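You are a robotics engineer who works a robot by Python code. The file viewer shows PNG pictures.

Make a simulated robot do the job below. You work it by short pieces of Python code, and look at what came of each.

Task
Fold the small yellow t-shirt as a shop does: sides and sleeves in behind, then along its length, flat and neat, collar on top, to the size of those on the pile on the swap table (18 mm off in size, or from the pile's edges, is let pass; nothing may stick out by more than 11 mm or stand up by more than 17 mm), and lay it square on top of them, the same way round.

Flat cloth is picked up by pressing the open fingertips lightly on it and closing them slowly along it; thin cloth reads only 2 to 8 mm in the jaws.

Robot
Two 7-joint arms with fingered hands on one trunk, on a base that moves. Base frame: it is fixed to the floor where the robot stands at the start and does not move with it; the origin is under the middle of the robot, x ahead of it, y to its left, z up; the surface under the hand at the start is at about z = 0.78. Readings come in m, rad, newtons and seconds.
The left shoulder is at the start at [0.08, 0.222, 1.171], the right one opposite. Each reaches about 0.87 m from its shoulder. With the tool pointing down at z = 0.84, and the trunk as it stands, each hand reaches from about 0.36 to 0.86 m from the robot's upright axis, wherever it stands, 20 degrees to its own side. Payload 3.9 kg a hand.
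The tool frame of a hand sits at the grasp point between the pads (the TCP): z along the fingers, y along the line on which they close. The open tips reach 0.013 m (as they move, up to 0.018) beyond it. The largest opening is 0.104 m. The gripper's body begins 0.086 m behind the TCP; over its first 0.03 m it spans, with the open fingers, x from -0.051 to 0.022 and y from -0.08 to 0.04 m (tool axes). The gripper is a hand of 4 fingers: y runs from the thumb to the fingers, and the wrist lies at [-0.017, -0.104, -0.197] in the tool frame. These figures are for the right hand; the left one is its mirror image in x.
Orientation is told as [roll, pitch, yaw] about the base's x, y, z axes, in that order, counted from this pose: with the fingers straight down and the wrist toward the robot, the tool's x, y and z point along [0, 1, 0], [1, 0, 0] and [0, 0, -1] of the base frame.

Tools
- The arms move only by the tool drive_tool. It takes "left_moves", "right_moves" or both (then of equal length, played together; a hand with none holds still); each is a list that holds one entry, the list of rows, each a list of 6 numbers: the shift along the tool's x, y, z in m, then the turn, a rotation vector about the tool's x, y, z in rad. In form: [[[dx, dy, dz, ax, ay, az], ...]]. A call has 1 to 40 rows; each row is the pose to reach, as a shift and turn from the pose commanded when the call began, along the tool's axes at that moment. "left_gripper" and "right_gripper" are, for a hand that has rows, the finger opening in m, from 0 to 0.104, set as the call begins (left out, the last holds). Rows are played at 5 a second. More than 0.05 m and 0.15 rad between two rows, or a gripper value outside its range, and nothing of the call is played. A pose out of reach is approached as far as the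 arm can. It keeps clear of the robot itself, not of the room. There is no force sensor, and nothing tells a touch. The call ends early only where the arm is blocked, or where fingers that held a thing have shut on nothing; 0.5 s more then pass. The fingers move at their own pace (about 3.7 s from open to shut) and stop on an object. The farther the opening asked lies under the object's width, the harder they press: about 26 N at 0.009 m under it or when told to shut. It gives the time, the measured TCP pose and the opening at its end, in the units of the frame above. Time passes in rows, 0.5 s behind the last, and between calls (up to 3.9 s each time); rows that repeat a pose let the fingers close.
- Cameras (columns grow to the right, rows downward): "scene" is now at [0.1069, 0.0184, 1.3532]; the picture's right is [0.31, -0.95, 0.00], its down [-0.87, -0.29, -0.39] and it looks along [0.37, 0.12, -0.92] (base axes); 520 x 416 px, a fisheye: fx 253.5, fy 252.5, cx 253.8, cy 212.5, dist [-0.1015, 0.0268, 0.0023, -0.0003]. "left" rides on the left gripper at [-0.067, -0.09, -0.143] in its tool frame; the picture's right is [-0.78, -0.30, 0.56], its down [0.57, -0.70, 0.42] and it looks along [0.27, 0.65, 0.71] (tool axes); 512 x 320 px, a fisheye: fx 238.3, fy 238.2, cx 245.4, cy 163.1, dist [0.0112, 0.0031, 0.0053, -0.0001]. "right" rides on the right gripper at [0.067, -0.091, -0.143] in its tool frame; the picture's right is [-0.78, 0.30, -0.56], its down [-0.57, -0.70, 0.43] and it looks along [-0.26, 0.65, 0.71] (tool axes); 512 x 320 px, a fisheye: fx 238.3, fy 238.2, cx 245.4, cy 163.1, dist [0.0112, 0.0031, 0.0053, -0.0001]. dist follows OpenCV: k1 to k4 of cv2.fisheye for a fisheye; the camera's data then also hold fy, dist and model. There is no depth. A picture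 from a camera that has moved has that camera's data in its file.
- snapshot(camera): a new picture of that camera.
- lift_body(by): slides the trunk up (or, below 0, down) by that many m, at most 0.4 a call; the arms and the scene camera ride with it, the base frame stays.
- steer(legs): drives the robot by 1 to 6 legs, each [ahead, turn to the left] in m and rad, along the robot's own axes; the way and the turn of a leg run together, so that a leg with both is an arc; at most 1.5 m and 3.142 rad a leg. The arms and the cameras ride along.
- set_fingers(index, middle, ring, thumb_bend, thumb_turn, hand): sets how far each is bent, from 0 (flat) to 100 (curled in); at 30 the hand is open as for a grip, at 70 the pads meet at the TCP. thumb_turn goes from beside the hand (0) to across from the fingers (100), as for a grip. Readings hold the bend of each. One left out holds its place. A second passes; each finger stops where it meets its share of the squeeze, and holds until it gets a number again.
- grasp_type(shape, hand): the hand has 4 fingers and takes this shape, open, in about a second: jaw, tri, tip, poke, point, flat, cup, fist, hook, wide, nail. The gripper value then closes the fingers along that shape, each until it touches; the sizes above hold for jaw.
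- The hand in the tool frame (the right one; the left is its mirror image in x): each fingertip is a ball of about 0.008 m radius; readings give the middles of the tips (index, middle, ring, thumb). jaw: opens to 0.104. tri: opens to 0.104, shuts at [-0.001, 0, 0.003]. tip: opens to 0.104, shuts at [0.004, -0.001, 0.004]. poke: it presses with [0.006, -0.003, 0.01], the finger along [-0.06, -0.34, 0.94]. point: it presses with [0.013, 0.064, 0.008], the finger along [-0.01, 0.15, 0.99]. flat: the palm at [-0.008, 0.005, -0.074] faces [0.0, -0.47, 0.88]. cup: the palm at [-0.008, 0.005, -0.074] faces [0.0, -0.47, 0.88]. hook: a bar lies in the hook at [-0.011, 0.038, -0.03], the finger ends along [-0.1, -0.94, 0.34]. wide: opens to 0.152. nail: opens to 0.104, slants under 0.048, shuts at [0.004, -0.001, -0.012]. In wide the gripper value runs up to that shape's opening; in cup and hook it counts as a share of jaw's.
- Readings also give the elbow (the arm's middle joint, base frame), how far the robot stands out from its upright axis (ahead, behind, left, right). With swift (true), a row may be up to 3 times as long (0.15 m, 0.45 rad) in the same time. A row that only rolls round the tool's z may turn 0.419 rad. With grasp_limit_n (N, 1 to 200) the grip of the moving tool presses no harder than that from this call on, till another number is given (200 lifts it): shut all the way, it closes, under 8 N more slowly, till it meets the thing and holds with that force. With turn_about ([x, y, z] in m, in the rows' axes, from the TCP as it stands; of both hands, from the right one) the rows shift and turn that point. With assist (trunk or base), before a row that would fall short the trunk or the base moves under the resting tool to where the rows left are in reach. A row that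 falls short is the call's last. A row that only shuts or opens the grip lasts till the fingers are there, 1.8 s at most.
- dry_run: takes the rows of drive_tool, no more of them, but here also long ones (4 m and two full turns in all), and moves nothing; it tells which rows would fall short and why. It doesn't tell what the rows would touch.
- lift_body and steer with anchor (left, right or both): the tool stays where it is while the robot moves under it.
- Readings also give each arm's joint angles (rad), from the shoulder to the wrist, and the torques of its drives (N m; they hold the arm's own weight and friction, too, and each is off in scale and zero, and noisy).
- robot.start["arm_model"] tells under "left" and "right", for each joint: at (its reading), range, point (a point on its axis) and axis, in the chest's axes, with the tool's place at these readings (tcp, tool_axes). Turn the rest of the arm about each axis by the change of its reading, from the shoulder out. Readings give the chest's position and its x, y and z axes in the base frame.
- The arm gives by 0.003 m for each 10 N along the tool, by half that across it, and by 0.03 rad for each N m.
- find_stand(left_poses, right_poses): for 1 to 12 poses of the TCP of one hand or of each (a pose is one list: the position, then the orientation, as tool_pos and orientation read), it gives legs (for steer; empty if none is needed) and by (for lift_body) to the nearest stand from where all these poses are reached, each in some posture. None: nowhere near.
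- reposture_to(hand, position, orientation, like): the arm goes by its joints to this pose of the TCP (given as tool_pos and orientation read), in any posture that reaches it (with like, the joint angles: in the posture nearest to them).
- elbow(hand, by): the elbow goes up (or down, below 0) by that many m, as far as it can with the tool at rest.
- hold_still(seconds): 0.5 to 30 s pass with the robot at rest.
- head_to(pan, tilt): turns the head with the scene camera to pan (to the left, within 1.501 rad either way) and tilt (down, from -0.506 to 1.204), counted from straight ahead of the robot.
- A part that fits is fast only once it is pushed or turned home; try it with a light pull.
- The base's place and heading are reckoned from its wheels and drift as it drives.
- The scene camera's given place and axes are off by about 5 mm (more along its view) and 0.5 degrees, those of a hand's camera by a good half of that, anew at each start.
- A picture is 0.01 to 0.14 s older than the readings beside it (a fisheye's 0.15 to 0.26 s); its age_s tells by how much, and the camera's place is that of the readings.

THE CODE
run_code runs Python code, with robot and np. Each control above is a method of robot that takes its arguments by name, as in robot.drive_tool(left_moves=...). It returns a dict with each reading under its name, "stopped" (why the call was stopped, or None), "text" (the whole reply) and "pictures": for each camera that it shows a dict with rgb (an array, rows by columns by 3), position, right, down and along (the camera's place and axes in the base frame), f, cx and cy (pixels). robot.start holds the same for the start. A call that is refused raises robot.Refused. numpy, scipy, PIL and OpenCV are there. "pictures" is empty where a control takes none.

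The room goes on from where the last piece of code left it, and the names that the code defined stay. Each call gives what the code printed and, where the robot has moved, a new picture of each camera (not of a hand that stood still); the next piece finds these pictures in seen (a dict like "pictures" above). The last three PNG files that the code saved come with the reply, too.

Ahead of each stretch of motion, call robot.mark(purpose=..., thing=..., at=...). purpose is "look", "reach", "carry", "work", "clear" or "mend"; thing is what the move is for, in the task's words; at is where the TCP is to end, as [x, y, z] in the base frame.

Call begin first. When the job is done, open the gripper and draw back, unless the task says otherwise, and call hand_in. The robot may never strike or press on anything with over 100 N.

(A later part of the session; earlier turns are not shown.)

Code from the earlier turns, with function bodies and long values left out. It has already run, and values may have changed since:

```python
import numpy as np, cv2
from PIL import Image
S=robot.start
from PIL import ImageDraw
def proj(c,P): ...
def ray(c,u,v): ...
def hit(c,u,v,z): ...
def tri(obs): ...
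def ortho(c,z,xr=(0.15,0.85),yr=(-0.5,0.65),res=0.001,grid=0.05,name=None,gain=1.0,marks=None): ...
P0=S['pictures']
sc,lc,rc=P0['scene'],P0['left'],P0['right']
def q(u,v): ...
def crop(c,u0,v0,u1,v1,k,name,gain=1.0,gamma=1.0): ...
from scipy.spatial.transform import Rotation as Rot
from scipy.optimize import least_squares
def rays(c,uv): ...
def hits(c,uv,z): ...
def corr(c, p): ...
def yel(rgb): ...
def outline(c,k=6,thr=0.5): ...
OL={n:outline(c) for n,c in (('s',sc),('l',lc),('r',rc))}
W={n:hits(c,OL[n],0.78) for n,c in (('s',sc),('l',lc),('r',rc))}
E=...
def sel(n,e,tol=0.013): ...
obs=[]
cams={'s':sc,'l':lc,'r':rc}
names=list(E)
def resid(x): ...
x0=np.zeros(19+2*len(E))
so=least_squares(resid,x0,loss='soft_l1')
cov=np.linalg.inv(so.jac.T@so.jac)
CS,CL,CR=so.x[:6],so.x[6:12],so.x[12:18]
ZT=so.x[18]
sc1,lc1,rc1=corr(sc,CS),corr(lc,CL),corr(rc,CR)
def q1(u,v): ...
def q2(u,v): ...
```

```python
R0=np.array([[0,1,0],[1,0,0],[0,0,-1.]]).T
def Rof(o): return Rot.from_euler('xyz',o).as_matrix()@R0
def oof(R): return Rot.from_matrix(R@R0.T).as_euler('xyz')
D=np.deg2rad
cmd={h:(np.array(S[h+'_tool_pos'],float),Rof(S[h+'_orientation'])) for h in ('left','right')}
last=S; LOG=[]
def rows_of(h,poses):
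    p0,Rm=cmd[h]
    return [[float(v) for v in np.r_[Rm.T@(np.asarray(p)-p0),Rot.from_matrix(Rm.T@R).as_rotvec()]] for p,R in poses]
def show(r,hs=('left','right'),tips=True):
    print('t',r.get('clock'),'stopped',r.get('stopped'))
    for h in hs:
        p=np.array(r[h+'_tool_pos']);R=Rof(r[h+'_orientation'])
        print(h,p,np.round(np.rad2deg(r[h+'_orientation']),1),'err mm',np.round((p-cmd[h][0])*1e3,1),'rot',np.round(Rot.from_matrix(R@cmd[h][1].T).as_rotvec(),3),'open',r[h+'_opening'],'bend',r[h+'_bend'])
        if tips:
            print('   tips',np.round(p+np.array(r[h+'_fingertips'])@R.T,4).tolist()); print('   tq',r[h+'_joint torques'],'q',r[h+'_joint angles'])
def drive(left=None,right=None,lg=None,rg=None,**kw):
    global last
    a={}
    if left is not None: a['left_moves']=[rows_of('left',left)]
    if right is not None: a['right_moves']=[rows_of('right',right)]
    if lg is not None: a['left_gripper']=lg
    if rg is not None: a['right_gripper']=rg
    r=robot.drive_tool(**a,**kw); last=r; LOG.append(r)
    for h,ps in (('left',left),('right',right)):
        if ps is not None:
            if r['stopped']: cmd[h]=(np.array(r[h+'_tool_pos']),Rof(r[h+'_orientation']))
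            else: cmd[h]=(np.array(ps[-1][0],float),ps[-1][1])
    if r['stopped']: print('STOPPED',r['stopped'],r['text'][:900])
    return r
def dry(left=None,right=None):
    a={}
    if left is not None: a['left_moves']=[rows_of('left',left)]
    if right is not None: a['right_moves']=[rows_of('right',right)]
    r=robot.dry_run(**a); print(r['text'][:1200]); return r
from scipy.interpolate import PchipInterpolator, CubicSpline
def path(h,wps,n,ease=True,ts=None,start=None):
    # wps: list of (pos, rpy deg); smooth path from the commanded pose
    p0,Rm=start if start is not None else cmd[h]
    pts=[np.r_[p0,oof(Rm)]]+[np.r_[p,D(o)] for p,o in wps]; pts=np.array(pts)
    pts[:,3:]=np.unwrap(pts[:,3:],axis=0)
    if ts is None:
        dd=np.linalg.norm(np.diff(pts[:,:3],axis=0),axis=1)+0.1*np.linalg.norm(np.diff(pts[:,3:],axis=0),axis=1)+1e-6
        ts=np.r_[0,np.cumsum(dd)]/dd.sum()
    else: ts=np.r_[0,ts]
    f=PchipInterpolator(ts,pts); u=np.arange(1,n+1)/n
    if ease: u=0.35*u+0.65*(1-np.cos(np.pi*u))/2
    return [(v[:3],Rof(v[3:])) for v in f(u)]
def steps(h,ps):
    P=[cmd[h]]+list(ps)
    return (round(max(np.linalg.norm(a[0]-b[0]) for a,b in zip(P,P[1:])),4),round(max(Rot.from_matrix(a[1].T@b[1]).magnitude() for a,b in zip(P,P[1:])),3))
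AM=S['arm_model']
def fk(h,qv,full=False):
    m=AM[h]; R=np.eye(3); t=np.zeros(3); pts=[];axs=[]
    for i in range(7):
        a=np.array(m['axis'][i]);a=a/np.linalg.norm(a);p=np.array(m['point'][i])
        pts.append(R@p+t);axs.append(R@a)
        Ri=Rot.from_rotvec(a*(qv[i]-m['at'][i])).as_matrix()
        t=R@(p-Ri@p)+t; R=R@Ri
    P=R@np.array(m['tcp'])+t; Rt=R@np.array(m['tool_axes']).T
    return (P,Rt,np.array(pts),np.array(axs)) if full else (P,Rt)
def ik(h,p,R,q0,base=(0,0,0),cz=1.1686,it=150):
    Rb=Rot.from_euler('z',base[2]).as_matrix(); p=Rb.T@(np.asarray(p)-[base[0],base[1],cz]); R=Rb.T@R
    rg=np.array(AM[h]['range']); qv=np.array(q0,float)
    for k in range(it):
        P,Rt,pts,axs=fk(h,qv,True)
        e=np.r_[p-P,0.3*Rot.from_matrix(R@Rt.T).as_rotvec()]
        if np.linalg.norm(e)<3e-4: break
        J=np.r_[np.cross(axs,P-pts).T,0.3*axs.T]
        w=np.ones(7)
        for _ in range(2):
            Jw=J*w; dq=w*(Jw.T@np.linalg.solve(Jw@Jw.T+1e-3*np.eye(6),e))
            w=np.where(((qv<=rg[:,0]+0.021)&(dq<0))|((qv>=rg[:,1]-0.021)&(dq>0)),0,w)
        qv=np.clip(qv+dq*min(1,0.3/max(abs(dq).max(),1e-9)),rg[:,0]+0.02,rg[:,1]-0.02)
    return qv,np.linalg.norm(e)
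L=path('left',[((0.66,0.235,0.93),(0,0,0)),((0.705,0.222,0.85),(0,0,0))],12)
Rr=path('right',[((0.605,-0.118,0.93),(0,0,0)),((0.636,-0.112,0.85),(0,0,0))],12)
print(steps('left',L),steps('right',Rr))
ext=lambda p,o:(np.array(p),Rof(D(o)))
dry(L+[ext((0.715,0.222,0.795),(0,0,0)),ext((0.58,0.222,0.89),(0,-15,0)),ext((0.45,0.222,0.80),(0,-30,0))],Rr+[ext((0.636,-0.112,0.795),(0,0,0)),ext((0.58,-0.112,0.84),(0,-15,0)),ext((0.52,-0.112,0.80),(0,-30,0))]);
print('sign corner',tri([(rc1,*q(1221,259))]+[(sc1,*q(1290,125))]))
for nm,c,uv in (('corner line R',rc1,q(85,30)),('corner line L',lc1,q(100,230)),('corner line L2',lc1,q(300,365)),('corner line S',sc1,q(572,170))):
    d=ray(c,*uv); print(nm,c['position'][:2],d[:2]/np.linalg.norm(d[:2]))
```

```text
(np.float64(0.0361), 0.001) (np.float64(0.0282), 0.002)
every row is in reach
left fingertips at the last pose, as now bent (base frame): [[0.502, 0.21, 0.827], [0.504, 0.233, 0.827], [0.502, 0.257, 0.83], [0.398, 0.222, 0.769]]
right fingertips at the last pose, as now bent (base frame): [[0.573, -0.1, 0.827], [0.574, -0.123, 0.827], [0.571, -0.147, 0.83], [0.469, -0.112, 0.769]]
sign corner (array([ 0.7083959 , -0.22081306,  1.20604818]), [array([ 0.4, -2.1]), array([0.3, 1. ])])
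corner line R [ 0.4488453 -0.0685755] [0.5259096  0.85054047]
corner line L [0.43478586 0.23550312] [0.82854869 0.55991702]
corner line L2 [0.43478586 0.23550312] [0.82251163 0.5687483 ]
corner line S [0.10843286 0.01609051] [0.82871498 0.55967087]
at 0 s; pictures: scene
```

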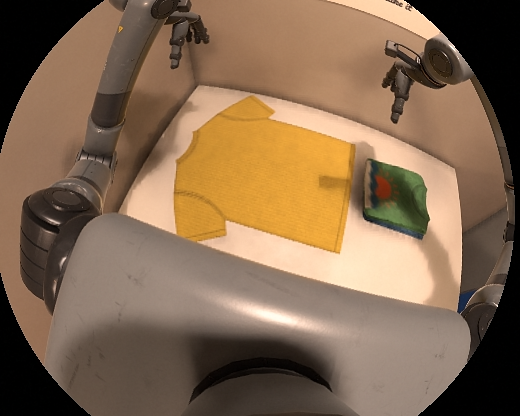

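```python
robot.mark(purpose='reach',thing='far sleeve and far hem corner of the yellow t-shirt',at=[0.71,0.222,0.795])
L=path('left',[((0.66,0.235,0.93),(0,0,0)),((0.705,0.222,0.84),(0,0,0))],13)
Rr=path('right',[((0.605,-0.118,0.93),(0,0,0)),((0.636,-0.112,0.84),(0,0,0))],13)
r=drive(L,Rr,lg=0.036,rg=0.034); show(r)
print(r['left_fingertips'],r['right_fingertips'],r['chest position'],r['robot x, y, heading'])
```

```text
STOPPED stopped in row 4 (left hand): the arm was blocked; the commanded pose is now the measured one clock: 1.1
left_tool_pos: [0.5415, 0.2921, 1.0813]
left_orientation: [0.002, 0.007, 0.0]
left_opening: 0.0458
left_shape: jaw
left_bend: [54.0, 54.0, 54.0, 49.0, 100.0]
left_fingertips: [[-0.0091, 0.0278, 0.0039], [0.0109, 0.0293, 0.0037], [0.0319, 0.0289, -0.0002], [0.0007, -0.0324, 0.0032]]
left_joint angles: [0.52, 0.791, 0.012, 2.185, 0.777, -1.899, 0.559]
left_joint torques: [13.84, 9.45, 4.72, 3.06, -1.19, 0.68, -0.03]
left_elbow: [0.2331, 0.4141, 1.014]
right_tool_pos: [0.5501, -0.1361, 1.062]
right_orientation: [0.002, 0.0, -0.01]
right_opening: 0.0432
right_shape: jaw
right_bend: [55.0, 55.0, 55.0, 49.0, 100.0]
right_fingertips: [[0.009, 0.0269, 0.0041], [-0.0113, 0.0272, 0.004], [-0.032, 0.0284, 0.001], [-0.0007, -0.0293, 0.0029]]
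right_joint angles: [1.0, 1.072, -0.543, 1.925, -2.114, 1.607, -2.286]
right_joint torques: [14.48, 5.39, 8.35, 0.18, 0.23, -0.46, 0.14]
right_elbow:
t 1.1 stopped stopped in row 4 (left hand): the arm was blocked; the commanded pose is now the measured one
left [0.5415 0.2921 1.0813] [0.1 0.4 0. ] err mm [0. 0. 0.] rot [0. 0. 0.] open 0.0458 bend [54.0, 54.0, 54.0, 49.0, 100.0]
   tips [[0.5693, 0.283, 1.0772], [0.5708, 0.303, 1.0774], [0.5704, 0.324, 1.0814], [0.5091, 0.2928, 1.0783]]
   tq [13.84, 9.45, 4.72, 3.06, -1.19, 0.68, -0.03] q [0.52, 0.791, 0.012, 2.185, 0.777, -1.899, 0.559]
right [ 0.5501 -0.1361  1.062 ] [ 0.1  0.  -0.6] err mm [0. 0. 0.] rot [0. 0. 0.] open 0.0432 bend [55.0, 55.0, 55.0, 49.0, 100.0]
   tips [[0.5771, -0.1274, 1.0579], [0.5772, -0.1477, 1.058], [0.5782, -0.1684, 1.0609], [0.5208, -0.1365, 1.0591]]
   tq [14.48, 5.39, 8.35, 0.18, 0.23, -0.46, 0.14] q [1.0, 1.072, -0.543, 1.925, -2.114, 1.607, -2.286]
[[-0.0091, 0.0278, 0.0039], [0.0109, 0.0293, 0.0037], [0.0319, 0.0289, -0.0002], [0.0007, -0.0324, 0.0032]] [[0.009, 0.0269, 0.0041], [-0.0113, 0.0272, 0.004], [-0.032, 0.0284, 0.001], [-0.0007, -0.0293, 0.0029]] [-0.0006, -0.0004, 1.1685] [0.0004, 0.0008, -0.004]
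at 1 s; pictures: scene, right, left
```

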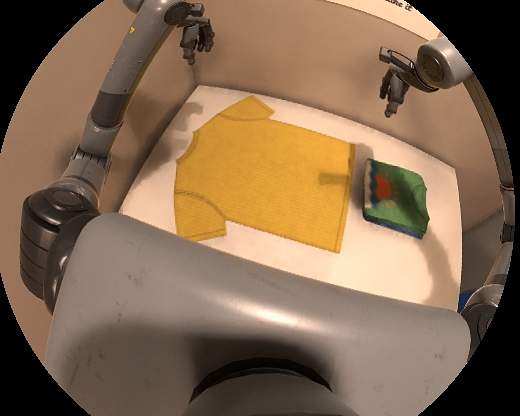

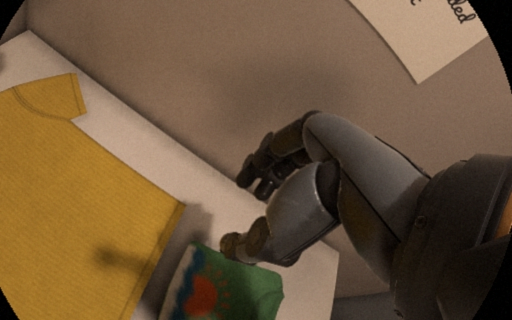

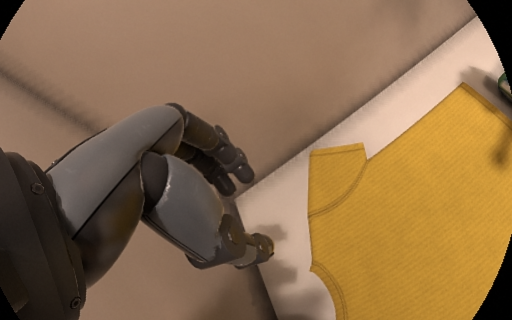

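```python
print(r['text'][-900:])
robot.mark(purpose='look',thing='free floor to the right of the robot',at=[0.55,-0.136,1.062])
r=robot.head_to(pan=-1.35,tilt=0.85)
print(r['pictures'].keys())
c=r['pictures'].get('scene') or robot.snapshot(camera='scene')['pictures']['scene']
Image.fromarray(c['rgb']).resize((1040,832),Image.LANCZOS).save('c1.png')
ortho(c,0.0,xr=(-1.2,1.0),yr=(-2.0,0.5),res=0.003,grid=0.2,name='c2.png');
```

```text
, -0.01]
right_opening: 0.0432
right_shape: jaw
right_bend: [55.0, 55.0, 55.0, 49.0, 100.0]
right_fingertips: [[0.009, 0.0269, 0.0041], [-0.0113, 0.0272, 0.004], [-0.032, 0.0284, 0.001], [-0.0007, -0.0293, 0.0029]]
right_joint angles: [1.0, 1.072, -0.543, 1.925, -2.114, 1.607, -2.286]
right_joint torques: [14.48, 5.39, 8.35, 0.18, 0.23, -0.46, 0.14]
right_elbow: [0.284, -0.4309, 1.1421]
left joints allow a turn about the tool's z of: [3.491, -2.618]
right joints allow a turn about the tool's z of: [5.585, -0.524]
trunk travel left (down, up): [-0.621, 0.319]
robot x, y, heading: [0.0004, 0.0008, -0.004]
stands out: [0.62, 0.24, 0.49, 0.51]
chest position: [-0.0006, -0.0004, 1.1685]
chest axes: [[1.0, -0.0001, 0.0006], [0.0001, 1.0, 0.0002], [-0.0006, -0.0002, 1.0]]
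head pan, tilt: [0.318, 1.169]
stopped in row 4 (left hand): the arm was blocked; the commanded pose is now the measured one
dict_keys([])
at 4 s; pictures: scene, right, left, c1.png, c2.png
```

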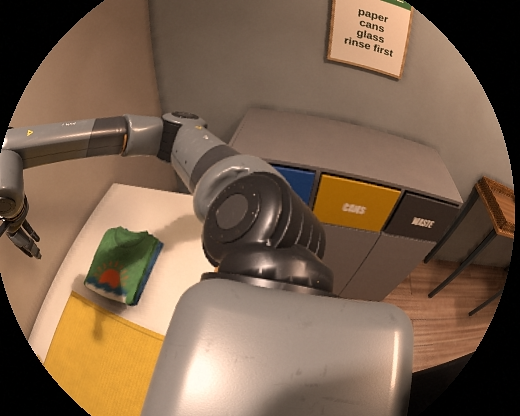

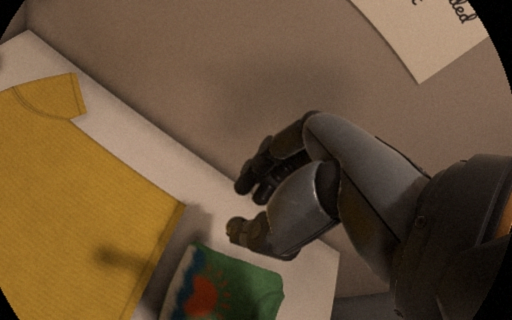

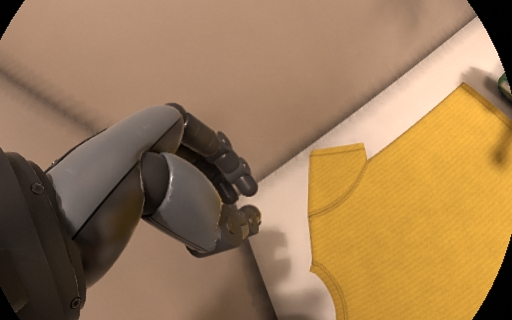

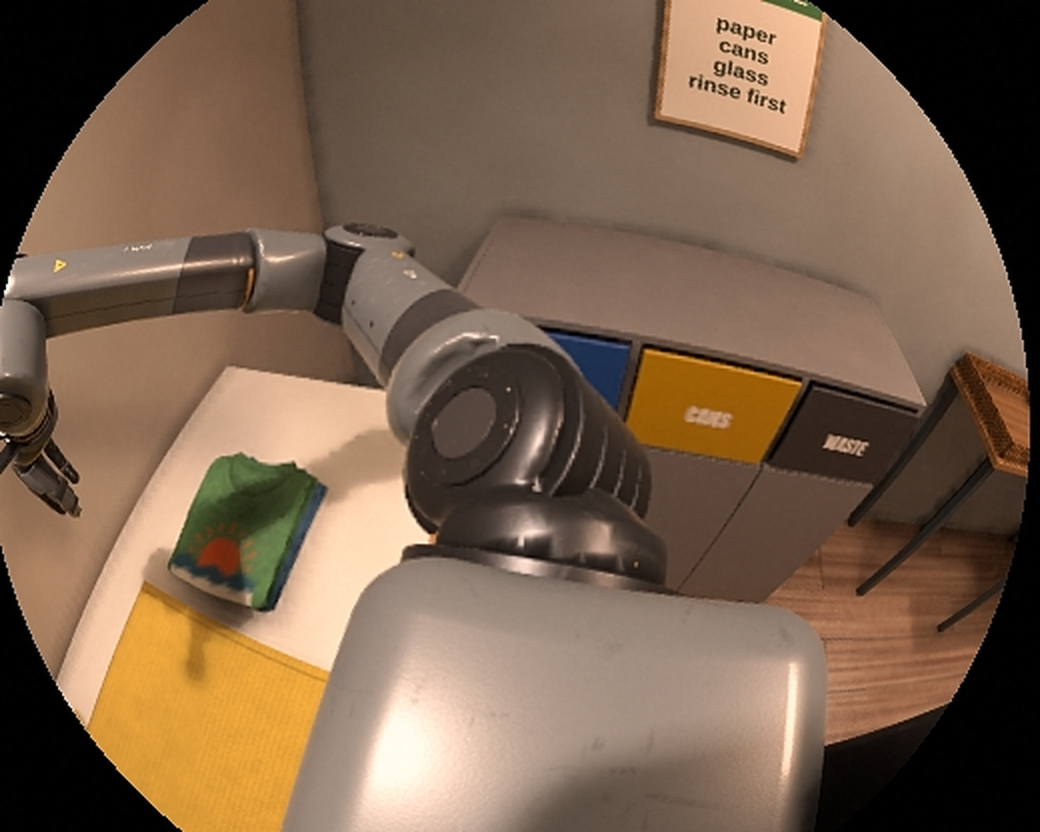

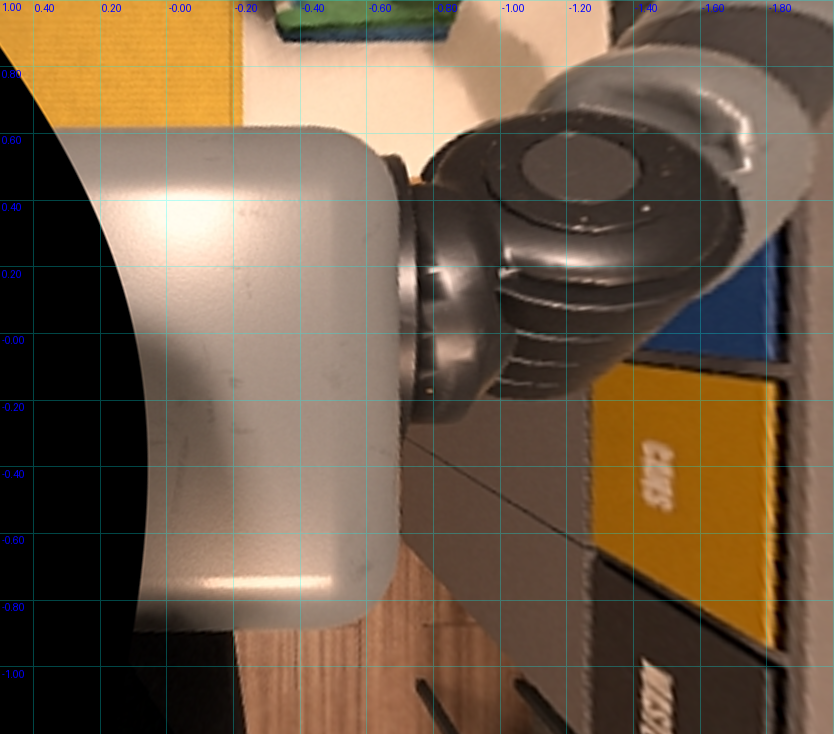

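```python
SC_side=c
def simlegs(legs,s=(0.0004,0.0008,-0.004)):
    x,y,t=s; out=[]
    for d,a in legs:
        for k in range(20):
            x+=d/20*np.cos(t+a/40); y+=d/20*np.sin(t+a/40); t+=a/20; out.append((x,y,t))
    return np.array(out)
legs=[[-0.27,-0.25],[0.05,-0.45],[0.155,0],[0.05,0.704]]
o=simlegs(legs); print(o[19::20])
for nm,pt in (('Lelbow',(0.233,0.414)),('Lhand',(0.58,0.33)),('Relbow',(0.284,-0.431)),('Rhand',(0.59,-0.17)),('rearL',(-0.24,0.26))):
    X=o[:,0]+pt[0]*np.cos(o[:,2])-pt[1]*np.sin(o[:,2]); Y=o[:,1]+pt[0]*np.sin(o[:,2])+pt[1]*np.cos(o[:,2]); print(nm,X.min().round(3),X.max().round(3),Y.min().round(3),Y.max().round(3))
base=(-0.05,-0.12,0)
for h,seq in (('left',[((0.71,0.222,0.795),(0,0,0)),((0.58,0.222,0.89),(0,-15,0)),((0.45,0.222,0.81),(0,-30,0)),((0.25,0.222,0.795),(0,0,0)),((0.38,0.222,0.89),(0,25,0)),((0.50,0.222,0.81),(0,50,0))]),
              ('right',[((0.636,-0.112,0.795),(0,0,0)),((0.52,-0.112,0.81),(0,-30,0)),((0.324,-0.112,0.795),(0,0,0)),((0.44,-0.112,0.81),(0,50,0))])):
    qv=last[h+'_joint angles']
    for p,oo in seq:
        qv,e=ik(h,p,Rof(D(oo)),qv,base); el=fk(h,qv,True)[2][3]+[base[0],base[1],1.1686]
        print(h,p,oo,np.round(qv,2),round(e,4),np.round(el,2))
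```

```text
[[-2.66661579e-01  3.54433238e-02 -2.54000000e-01]
 [-2.22661287e-01  1.25921915e-02 -7.04000000e-01]
 [-1.04511110e-01 -8.77349521e-02 -7.04000000e-01]
 [-5.85377218e-02 -1.04620824e-01  1.66533454e-16]]
Lelbow 0.063 0.341 0.077 0.411
Lhand 0.378 0.577 -0.212 0.321
Relbow -0.285 0.264 -0.61 -0.435
Rhand 0.117 0.574 -0.599 -0.179
rearL -0.434 -0.119 0.155 0.37
left (0.71, 0.222, 0.795) (0, 0, 0) [ 0.8   0.52 -0.4   0.86  0.63 -0.9   0.17] 0.0002 [0.26 0.2  1.02]
left (0.58, 0.222, 0.89) (0, -15, 0) [ 0.16  0.72 -0.15  1.89  0.42 -1.01  0.44] 0.0 [0.1  0.29 0.96]
left (0.45, 0.222, 0.81) (0, -30, 0) [-0.45  0.49 -0.09  2.1   0.03 -0.44  0.44] 0.0 [-0.09  0.23  0.93]
left (0.25, 0.222, 0.795) (0, 0, 0) [-1.09  1.12  0.04  2.49  0.11 -0.63  0.91] 0.0002 [-0.16  0.34  1.13]
left (0.38, 0.222, 0.89) (0, 25, 0) [-0.78  2.16  0.41  2.21  1.58 -0.78  0.81] 0.0003 [0.09 0.35 1.3 ]
left (0.5, 0.222, 0.81) (0, 50, 0) [-1.13  2.55  0.67  1.73  2.13 -0.86  0.45] 0.1139 [0.19 0.29 1.3 ]
right (0.636, -0.112, 0.795) (0, 0, 0) [ 1.03  0.36 -0.92  1.02 -2.6   1.06 -2.29] 0.0003 [ 0.3  -0.37  1.05]
right (0.52, -0.112, 0.81) (0, -30, 0) [ 1.62  0.44 -1.99  1.75 -2.84  1.34 -0.89] 0.0001 [ 0.33 -0.35  1.2 ]
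right (0.324, -0.112, 0.795) (0, 0, 0) [ 1.63  0.54 -1.87  2.1  -2.4   1.31 -0.97] 0.0001 [ 0.33 -0.37  1.21]
right (0.44, -0.112, 0.81) (0, 50, 0) [ 1.46  0.49 -1.78  1.05 -1.17  1.26 -2.41] 0.0002 [ 0.33 -0.37  1.16]
at 4 s; pictures: none, as the robot has not moved
```

```python
def rel(ps,base,dz=0):
    Rb=Rot.from_euler('z',base[2]).as_matrix()
    return [(Rb.T@(np.asarray(p)-[base[0],base[1],dz]),Rb.T@R) for p,R in ps]
def dq(left=None,right=None):
    a={}
    if left is not None: a['left_moves']=[rows_of('left',left)]
    if right is not None: a['right_moves']=[rows_of('right',right)]
    r=robot.dry_run(**a); return ' | '.join(l for l in r['text'].split('\n') if 'fingertips at the last' not in l)[:600]
nearL=[ext((0.26,0.222,0.86),(0,0,0)),ext((0.25,0.222,0.795),(0,0,0)),ext((0.31,0.222,0.86),(0,10,0)),ext((0.38,0.222,0.90),(0,25,0)),ext((0.45,0.222,0.86),(0,40,0)),ext((0.51,0.222,0.81),(0,55,0))]
nearR=[ext((0.33,-0.112,0.86),(0,0,0)),ext((0.324,-0.112,0.795),(0,0,0)),ext((0.35,-0.112,0.82),(0,10,0)),ext((0.38,-0.112,0.84),(0,25,0)),ext((0.41,-0.112,0.83),(0,40,0)),ext((0.44,-0.112,0.81),(0,55,0))]
farL=[ext((0.71,0.222,0.86),(0,0,0)),ext((0.71,0.222,0.795),(0,0,0)),ext((0.58,0.222,0.89),(0,-15,0)),ext((0.45,0.222,0.81),(0,-33,0))]
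farR=[ext((0.636,-0.112,0.86),(0,0,0)),ext((0.636,-0.112,0.795),(0,0,0)),ext((0.58,-0.112,0.84),(0,-15,0)),ext((0.52,-0.112,0.81),(0,-33,0))]
for b,dz in (((-0.05,-0.12,0),0),((-0.15,-0.12,0),0),((-0.15,-0.12,0),0.1),((-0.05,-0.12,0),0.1)):
    print('near',b,dz,dq(rel(nearL,b,dz),rel(nearR,b,dz)))
for b,dz in (((-0.05,-0.12,0),0),((-0.03,-0.12,0),0),((-0.0,-0.12,0),0.05)):
    print('far',b,dz,dq(rel(farL,b,dz),rel(farR,b,dz)))
```

```text
near (-0.05, -0.12, 0) 0 left hand would fall short: row 1, 2, 3 (row 1: the arm would meet the robot's body; short by 0.143 m and 0.0 rad; another posture of the arm reaches the last pose; with assist the robot looks for a place from which the rows are in reach)
near (-0.15, -0.12, 0) 0 left hand would fall short: row 6 (row 6: the arm is stretched; short by 0.041 m and 0.122 rad; no clear posture reaches the last pose from here; it does with the base 0.1 m ahead and 0.0 to the left and the trunk moved by -0.15; it does with the tool turned by [0.0, -0.524, 0.0] rad about the base axes; with assist the robot looks for a place from which the rows are in reach) | right hand would fall short: row 6 (row 6: the arm is stretched; short by 0.012 m and 0.087 rad; the last pose is in reach with the trunk moved by -0.1 m; with assist the robot looks for a place from which the rows are
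near (-0.15, -0.12, 0) 0.1 left hand would fall short: row 6 (row 6: the arm is stretched; short by 0.058 m and 0.209 rad; no clear posture reaches the last pose from here; it does with the base 0.1 m ahead and 0.0 to the left and the trunk moved by -0.3; with assist the robot looks for a place from which the rows are in reach) | right hand would fall short: row 6 (row 6: joint 4 at its end (1 is at the shoulder); short by 0.025 m and 0.192 rad; the last pose is in reach with the trunk moved by -0.2 m; with assist the robot looks for a place from which the rows are in reach)
near (-0.05, -0.12, 0) 0.1 left hand would fall short: row 6 (row 6: the arm is stretched; short by 0.004 m and 0.017 rad; the last pose is in reach with the trunk moved by -0.05 m; with assist the robot looks for a place from which the rows are in reach)
far (-0.05, -0.12, 0) 0 every row is in reach
far (-0.03, -0.12, 0) 0 every row is in reach
far (-0.0, -0.12, 0) 0.05 every row is in reach
at 4 s; pictures: scene
```

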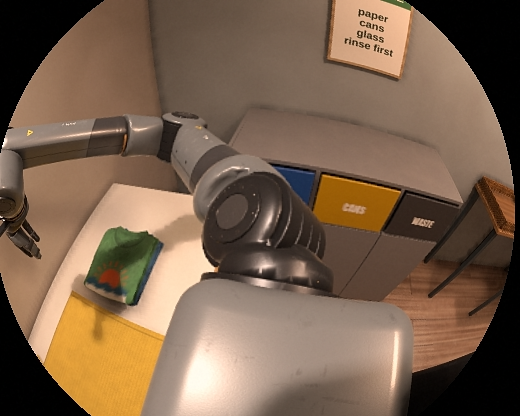

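```python
legs=[[-0.265,-0.25],[0.05,-0.5],[0.168,0],[0.05,0.754]]
print(simlegs(legs)[-1])
robot.mark(purpose='reach',thing='yellow t-shirt, from a stand clear of the left wall',at=[0.49,0.17,1.08])
old=last
r=robot.steer(legs=legs); last=r
print(r['stopped'],r['robot x, y, heading'],r['chest position'])
r=robot.head_to(pan=0.3,tilt=1.1); last=r
for h in cmd: cmd[h]=(np.array(r[h+'_tool_pos']),Rof(r[h+'_orientation']))
show(r); print(r['robot x, y, heading'],r['stands out'])
```

```text
[-5.05240184e-02 -1.22075563e-01 -7.21644966e-16]
None [-0.0554, -0.1229, 0.015] [-0.0548, -0.1256, 1.1685]
t 12.6 stopped None
left [0.4834 0.1748 1.0809] [0.1 0.4 0.8] err mm [0. 0. 0.] rot [0. 0. 0.] open 0.0356 bend [56.0, 56.0, 56.0, 57.0, 100.0]
   tips [[0.5091, 0.1658, 1.0765], [0.5093, 0.1857, 1.0764], [0.5087, 0.2068, 1.0803], [0.4556, 0.1741, 1.0781]]
   tq [14.19, 8.95, 4.74, 3.06, -1.19, 0.71, -0.03] q [0.518, 0.791, 0.014, 2.187, 0.777, -1.899, 0.557]
right [ 0.4984 -0.2537  1.0607] [0.1 0.1 0.2] err mm [0. 0. 0.] rot [0. 0. 0.] open 0.0308 bend [57.0, 57.0, 57.0, 58.0, 100.0]
   tips [[0.5236, -0.2446, 1.0566], [0.5239, -0.2642, 1.0563], [0.523, -0.2848, 1.0597], [0.4726, -0.2538, 1.0566]]
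   tq [14.95, 6.06, 8.38, 0.59, 0.26, -0.48, 0.13] q [1.0, 1.073, -0.546, 1.923, -2.114, 1.606, -2.286]
[-0.0554, -0.1229, 0.015] [0.62, 0.24, 0.49, 0.51]
at 13 s; pictures: scene, right, left
```

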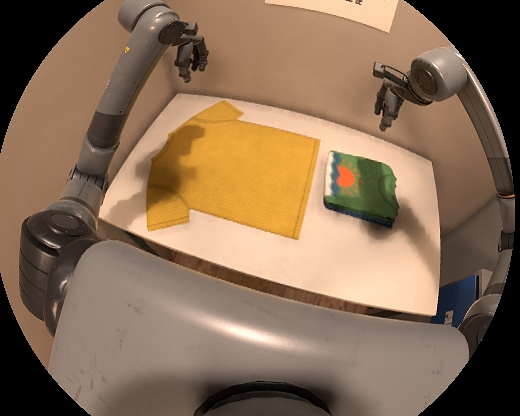

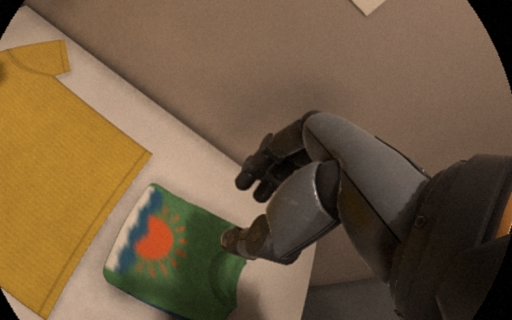

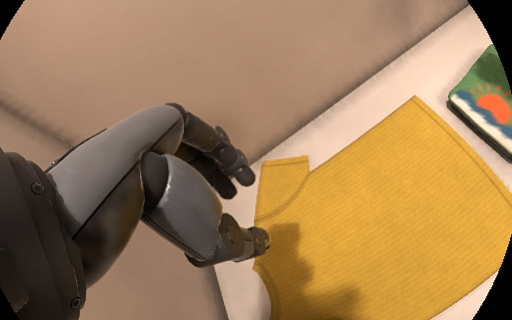

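```python
P1={k:dict(v) for k,v in seen.items()}
def C(n,src=None):
    src=src or seen
    return corr(src[n],{'scene':CS,'left':CL,'right':CR}[n])
ortho(C('scene'),ZT,name='o_s.png',xr=(0.12,0.82),yr=(-0.48,0.48),res=0.0007)
ortho(C('left'),ZT,name='o_l.png',xr=(0.12,0.82),yr=(-0.48,0.48),res=0.0007)
ortho(C('right'),ZT,name='o_r.png',xr=(0.12,0.82),yr=(-0.48,0.48),res=0.0007,gain=1.4);
```

```text
at 13 s; pictures: o_s.png, o_l.png, o_r.png
```

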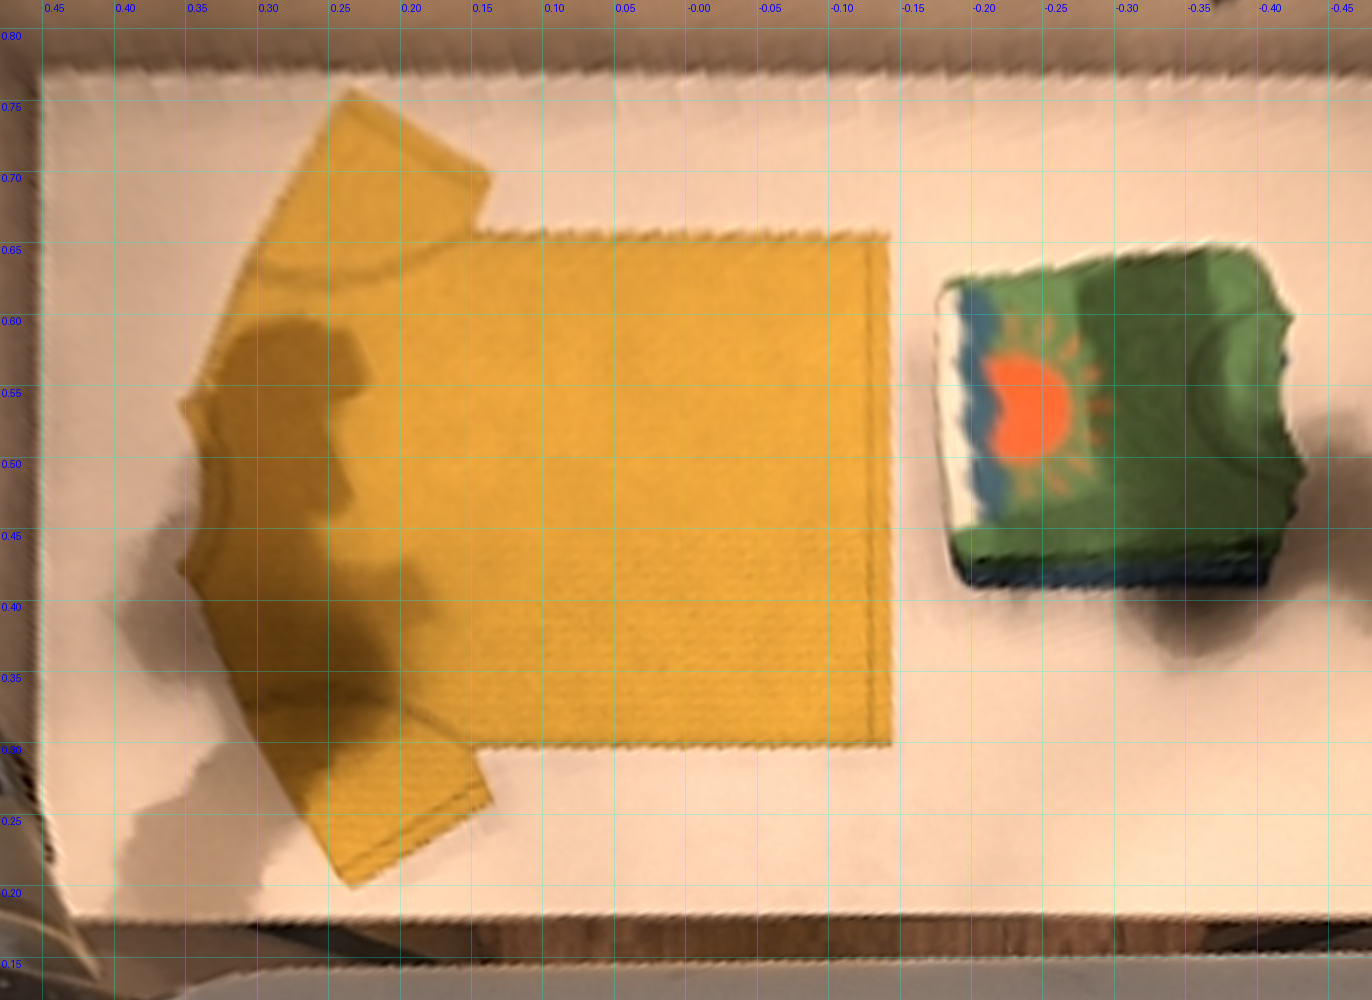

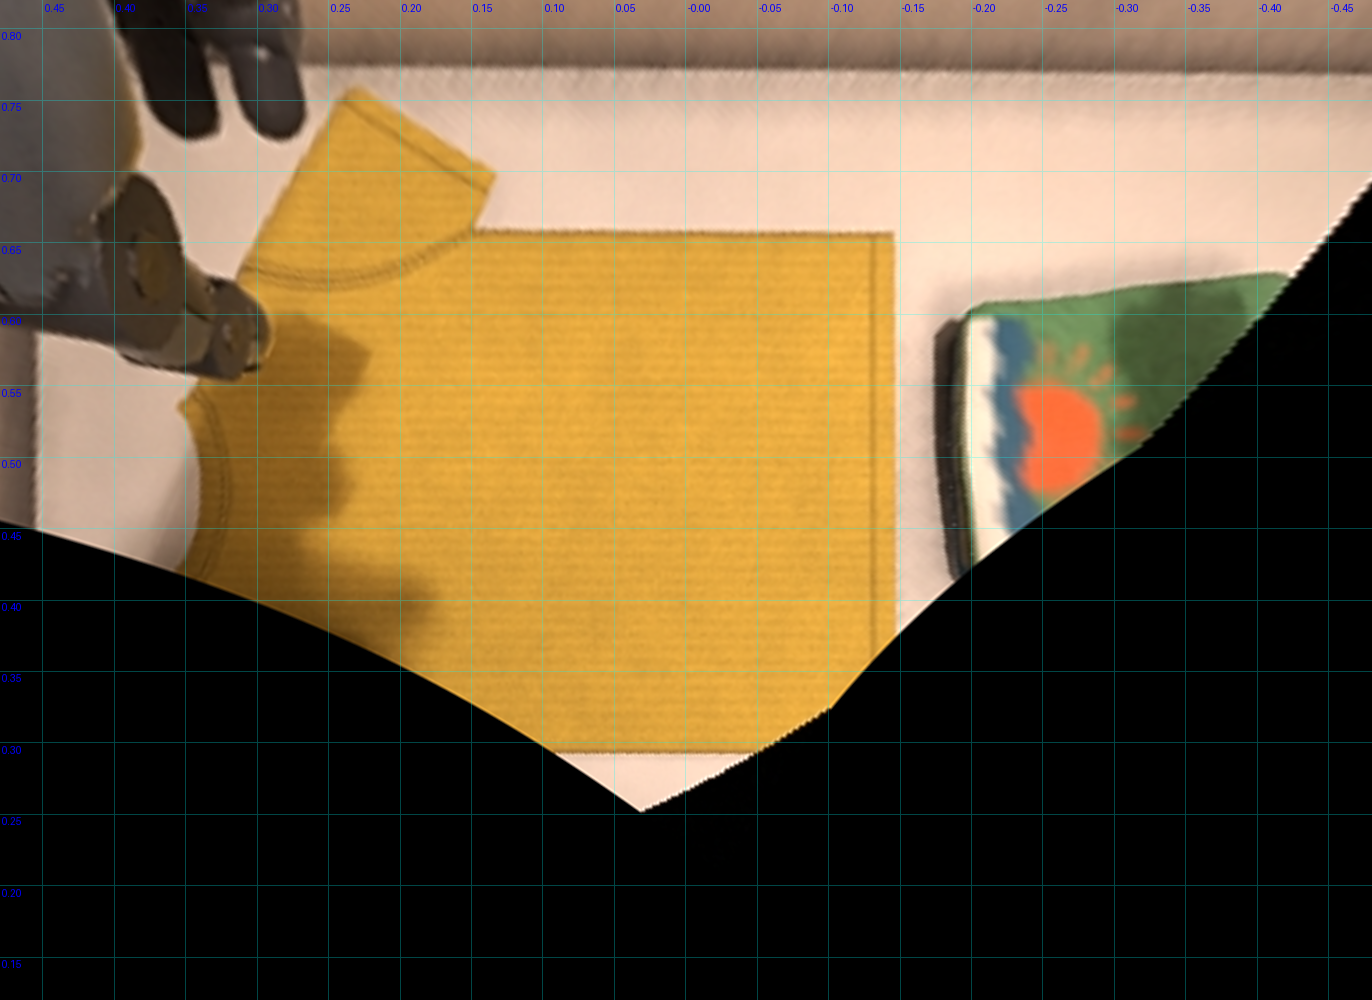

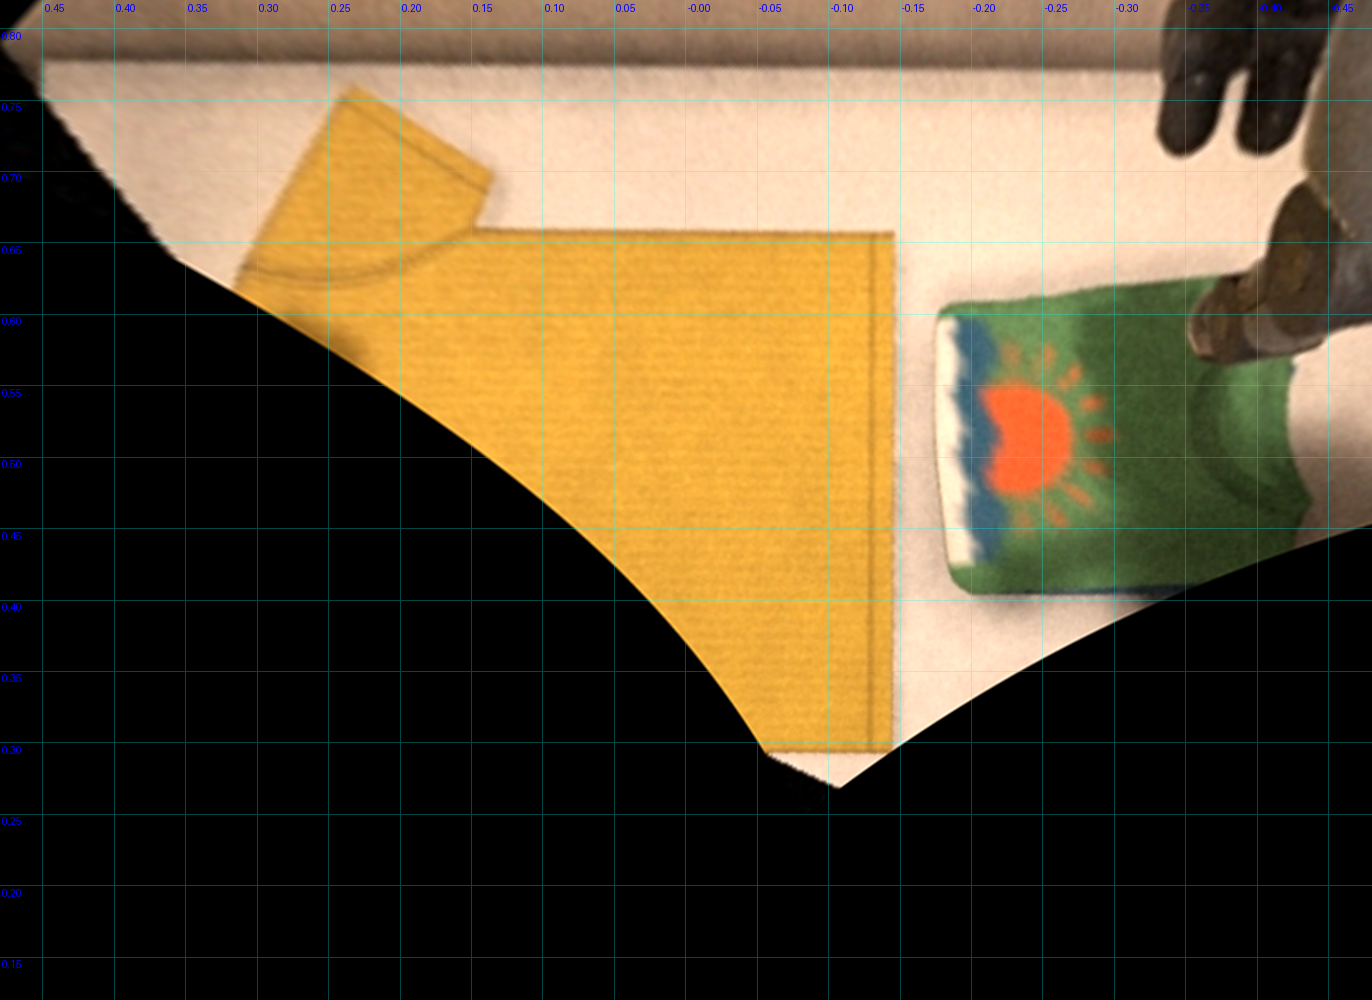

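```python
robot.mark(purpose='reach',thing='far sleeve and far hem corner of the yellow t-shirt',at=[0.71,0.22,0.795])
L=path('left',[((0.655,0.21,0.93),(0,0,0)),((0.708,0.22,0.83),(0,0,0))],13)
Rr=path('right',[((0.605,-0.14,0.93),(0,0,0)),((0.632,-0.115,0.83),(0,0,0))],13)
print(steps('left',L),steps('right',Rr))
r=drive(L,Rr); show(r); print(r['left_elbow'],r['right_elbow'],r['chest position'])
```

```text
(np.float64(0.0356), 0.003) (np.float64(0.0316), 0.001)
t 15.7 stopped None
left [0.7077 0.2194 0.8303] [ 0.  -0.1  0.1] err mm [-0.3 -0.6  0.3] rot [ 0.    -0.002  0.001] open 0.0356 bend [56.0, 56.0, 56.0, 57.0, 100.0]
   tips [[0.7333, 0.21, 0.8262], [0.7338, 0.2299, 0.8261], [0.7334, 0.251, 0.8299], [0.6799, 0.2191, 0.8272]]
   tq [21.1, 9.88, 3.74, 5.82, -1.39, 0.71, -0.01] q [0.829, 0.548, -0.401, 0.909, 0.641, -0.967, 0.188]
right [ 0.6318 -0.1149  0.8299] [0.1 0.  0. ] err mm [-0.2  0.1 -0.1] rot [0.002 0.    0.   ] open 0.0308 bend [57.0, 57.0, 57.0, 58.0, 100.0]
   tips [[0.657, -0.1059, 0.8258], [0.6573, -0.1255, 0.8256], [0.6563, -0.1461, 0.8289], [0.606, -0.1149, 0.8257]]
   tq [19.13, 4.07, 7.33, 4.14, 0.42, -0.43, 0.18] q [1.072, 0.424, -0.923, 1.094, -2.541, 1.127, -2.272]
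[0.253, 0.2079, 1.03] [0.3001, -0.388, 1.0661] [-0.0547, -0.1252, 1.1693]
at 16 s; pictures: scene, right, left
```

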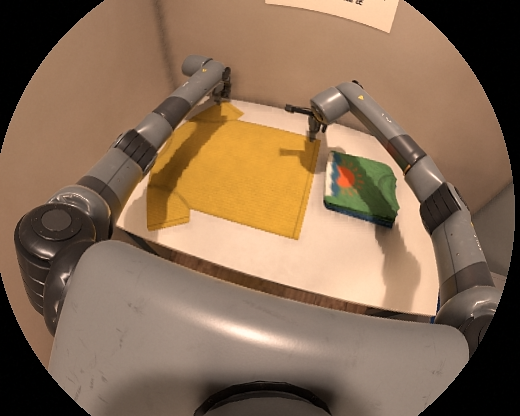

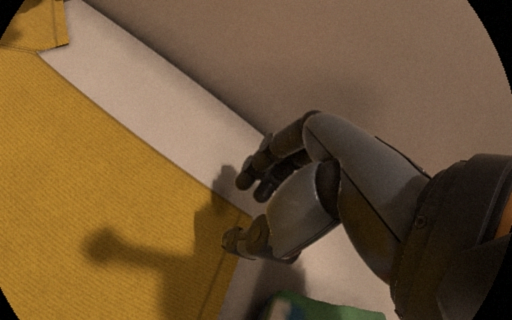

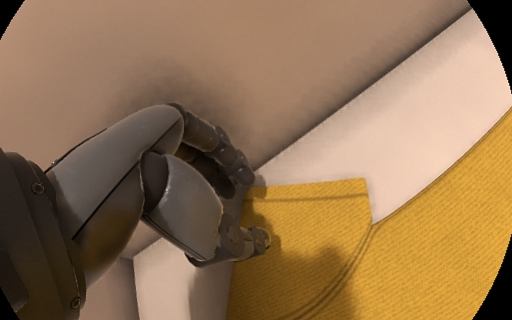

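```python
P2={k:dict(v) for k,v in seen.items()}
E={'far':((0.657,0.14),(0.656,-0.09)),'hem':((0.59,-0.146),(0.31,-0.146)),'near':((0.295,0.14),(0.295,-0.125)),
   'cuff':((0.742,0.205),(0.704,0.143)),'slv':((0.69,0.277),(0.64,0.305)),
   'under':((0.690,0.137),(0.668,0.147)),'cuffN':((0.205,0.222),(0.252,0.143)),'slvN':((0.208,0.243),(0.25,0.268))}
names=list(E)
views=[('scene',P1),('left',P1),('right',P1),('left',P2),('right',P2)]
obs=[]
for i,(n,src) in enumerate(views):
    c=src[n]; uv=outline(c,thr=0.52); w=hits(C(n,src),uv,ZT); H,Wd=c['rgb'].shape[:2]
    for e in E:
        a,b=np.array(E[e]); d=(b-a); Ln=np.linalg.norm(d); d/=Ln; nn=np.array([-d[1],d[0]]); t=(w[:,:2]-a)@d; s=(w[:,:2]-a)@nn
        ok=(t>0)&(t<Ln)&(abs(s)<0.009)&(uv[:,0]>3)&(uv[:,0]<Wd-6)&(uv[:,1]<H-4)&(uv[:,1]>3)
        if ok.sum()>40:
            u=uv[ok]; obs.append((i,e,u[np.linspace(0,len(u)-1,20).astype(int)])); print(i,n,e,np.round(np.median(s[ok])*1e3,1),end='; ')
ci={'scene':0,'left':1,'right':2}
def resid(x):
    z=x[18]; r=[]
    cc=[]
    for i,(n,src) in enumerate(views):
        c=corr(src[n],x[6*ci[n]:6*ci[n]+6]); c['position']=c['position']+x[19+3*i:22+3*i]; cc.append(c)
    o=19+3*len(views)
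    for i,e,u in obs:
        j=names.index(e); a,b=np.array(E[e]); d=(b-a)/np.linalg.norm(b-a); nn=np.array([-d[1],d[0]])
        w=hits(cc[i],u,z)[:,:2]-a
        r.append((w@nn-x[o+2*j]-x[o+1+2*j]*(w@d))/0.002)
    r.append(x[0:6]/np.array([.003,.003,.006,.006,.006,.006]))
    for i in (1,2): r.append(x[6*i:6*i+6]/np.array([.002,.002,.003,.005,.005,.005]))
    r.append(x[19:o]/0.0015)
    r.append([(z-0.78)/0.006])
    return np.concatenate(r)
x0=np.zeros(19+3*len(views)+2*len(E)); x0[18]=0.78
so=least_squares(resid,x0,loss='soft_l1')
print(); print(np.round(so.x[:18].reshape(3,6),4),so.x[18],np.std(so.fun)); print(np.round(so.x[19:34].reshape(-1,3),4)); print(np.round(so.x[34:].reshape(-1,2),4))
cov=np.linalg.inv(so.jac.T@so.jac); print('sd z',np.sqrt(cov[18,18]))
tipsL=np.array(last['left_tool_pos'])+np.array(last['left_fingertips'])@Rof(last['left_orientation']).T
tipsR=np.array(last['right_tool_pos'])+np.array(last['right_fingertips'])@Rof(last['right_orientation']).T
def over(c,pts,name,box=None,k=4,gain=1.0,col=(255,0,0),rad=None):
    H,Wd=c['rgb'].shape[:2]; u0,v0,u1,v1=box or (0,0,Wd,H)
    a=np.clip(c['rgb'][v0:v1,u0:u1].astype(float)*gain,0,255).astype(np.uint8)
    I=Image.fromarray(a).resize(((u1-u0)*k,(v1-v0)*k),Image.BICUBIC); Dr=ImageDraw.Draw(I)
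    for p in pts:
        u,v=proj(c,np.array(p)); x=(u-u0+.5)*k; y=(v-v0+.5)*k
        rr=3 if rad is None else rad/np.linalg.norm(np.array(p)-c['position'])*c['f']*k
        Dr.ellipse([x-rr,y-rr,x+rr,y+rr],outline=col)
    I.save(name)
over(C('left'),tipsL,'c1.png',(150,100,400,320),4,1.2,rad=0.008)
over(C('right'),tipsR,'c2.png',(130,100,380,320),4,1.7,rad=0.008)
over(C('scene'),np.r_[tipsL,tipsR],'c3.png',(180,50,380,170),7,1.3,rad=0.008)
```

```text
0 scene far 1.0; 0 scene hem -2.2; 0 scene near 1.9; 0 scene cuff 0.3; 0 scene slv -2.9; 0 scene cuffN -0.1; 0 scene slvN 2.2; 1 left far 1.3; 1 left hem 0.2; 1 left near -1.7; 1 left cuff 0.9; 1 left slv -2.5; 1 left under 1.3; 2 right far 2.2; 2 right hem -1.1; 2 right near -1.4; 2 right cuff 1.1; 2 right slv -2.7; 2 right under 0.9; 3 left far 2.1; 3 left cuff 1.3; 3 left slv -4.7; 3 left under 2.4; 4 right far 4.0; 4 right hem 1.4; 4 right cuff 2.9; 4 right under -1.4; 
[[ 0.0015 -0.0005 -0.0031 -0.0005  0.0075 -0.0021]
 [ 0.0008  0.0001  0.0026  0.0029 -0.0005  0.006 ]
 [-0.0007 -0.0003 -0.0022  0.0065 -0.0042 -0.0005]] 0.7843553195379459 0.33670541271828336
[[ 0.0001 -0.0003  0.0002]
 [-0.0001  0.0006  0.    ]
 [ 0.0004  0.0001  0.0002]
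 [ 0.0002 -0.0009 -0.0007]
 [-0.0008  0.0004 -0.    ]]
[[ 0.0034 -0.0026]
 [ 0.0002  0.0022]
 [ 0.0022  0.0043]
 [ 0.003  -0.0096]
 [ 0.0002  0.0036]
 [ 0.0026  0.0311]
 [-0.0031  0.0289]
 [-0.0029  0.0284]]
sd z 0.0029000807601070456
at 16 s; pictures: c1.png, c2.png, c3.png
```

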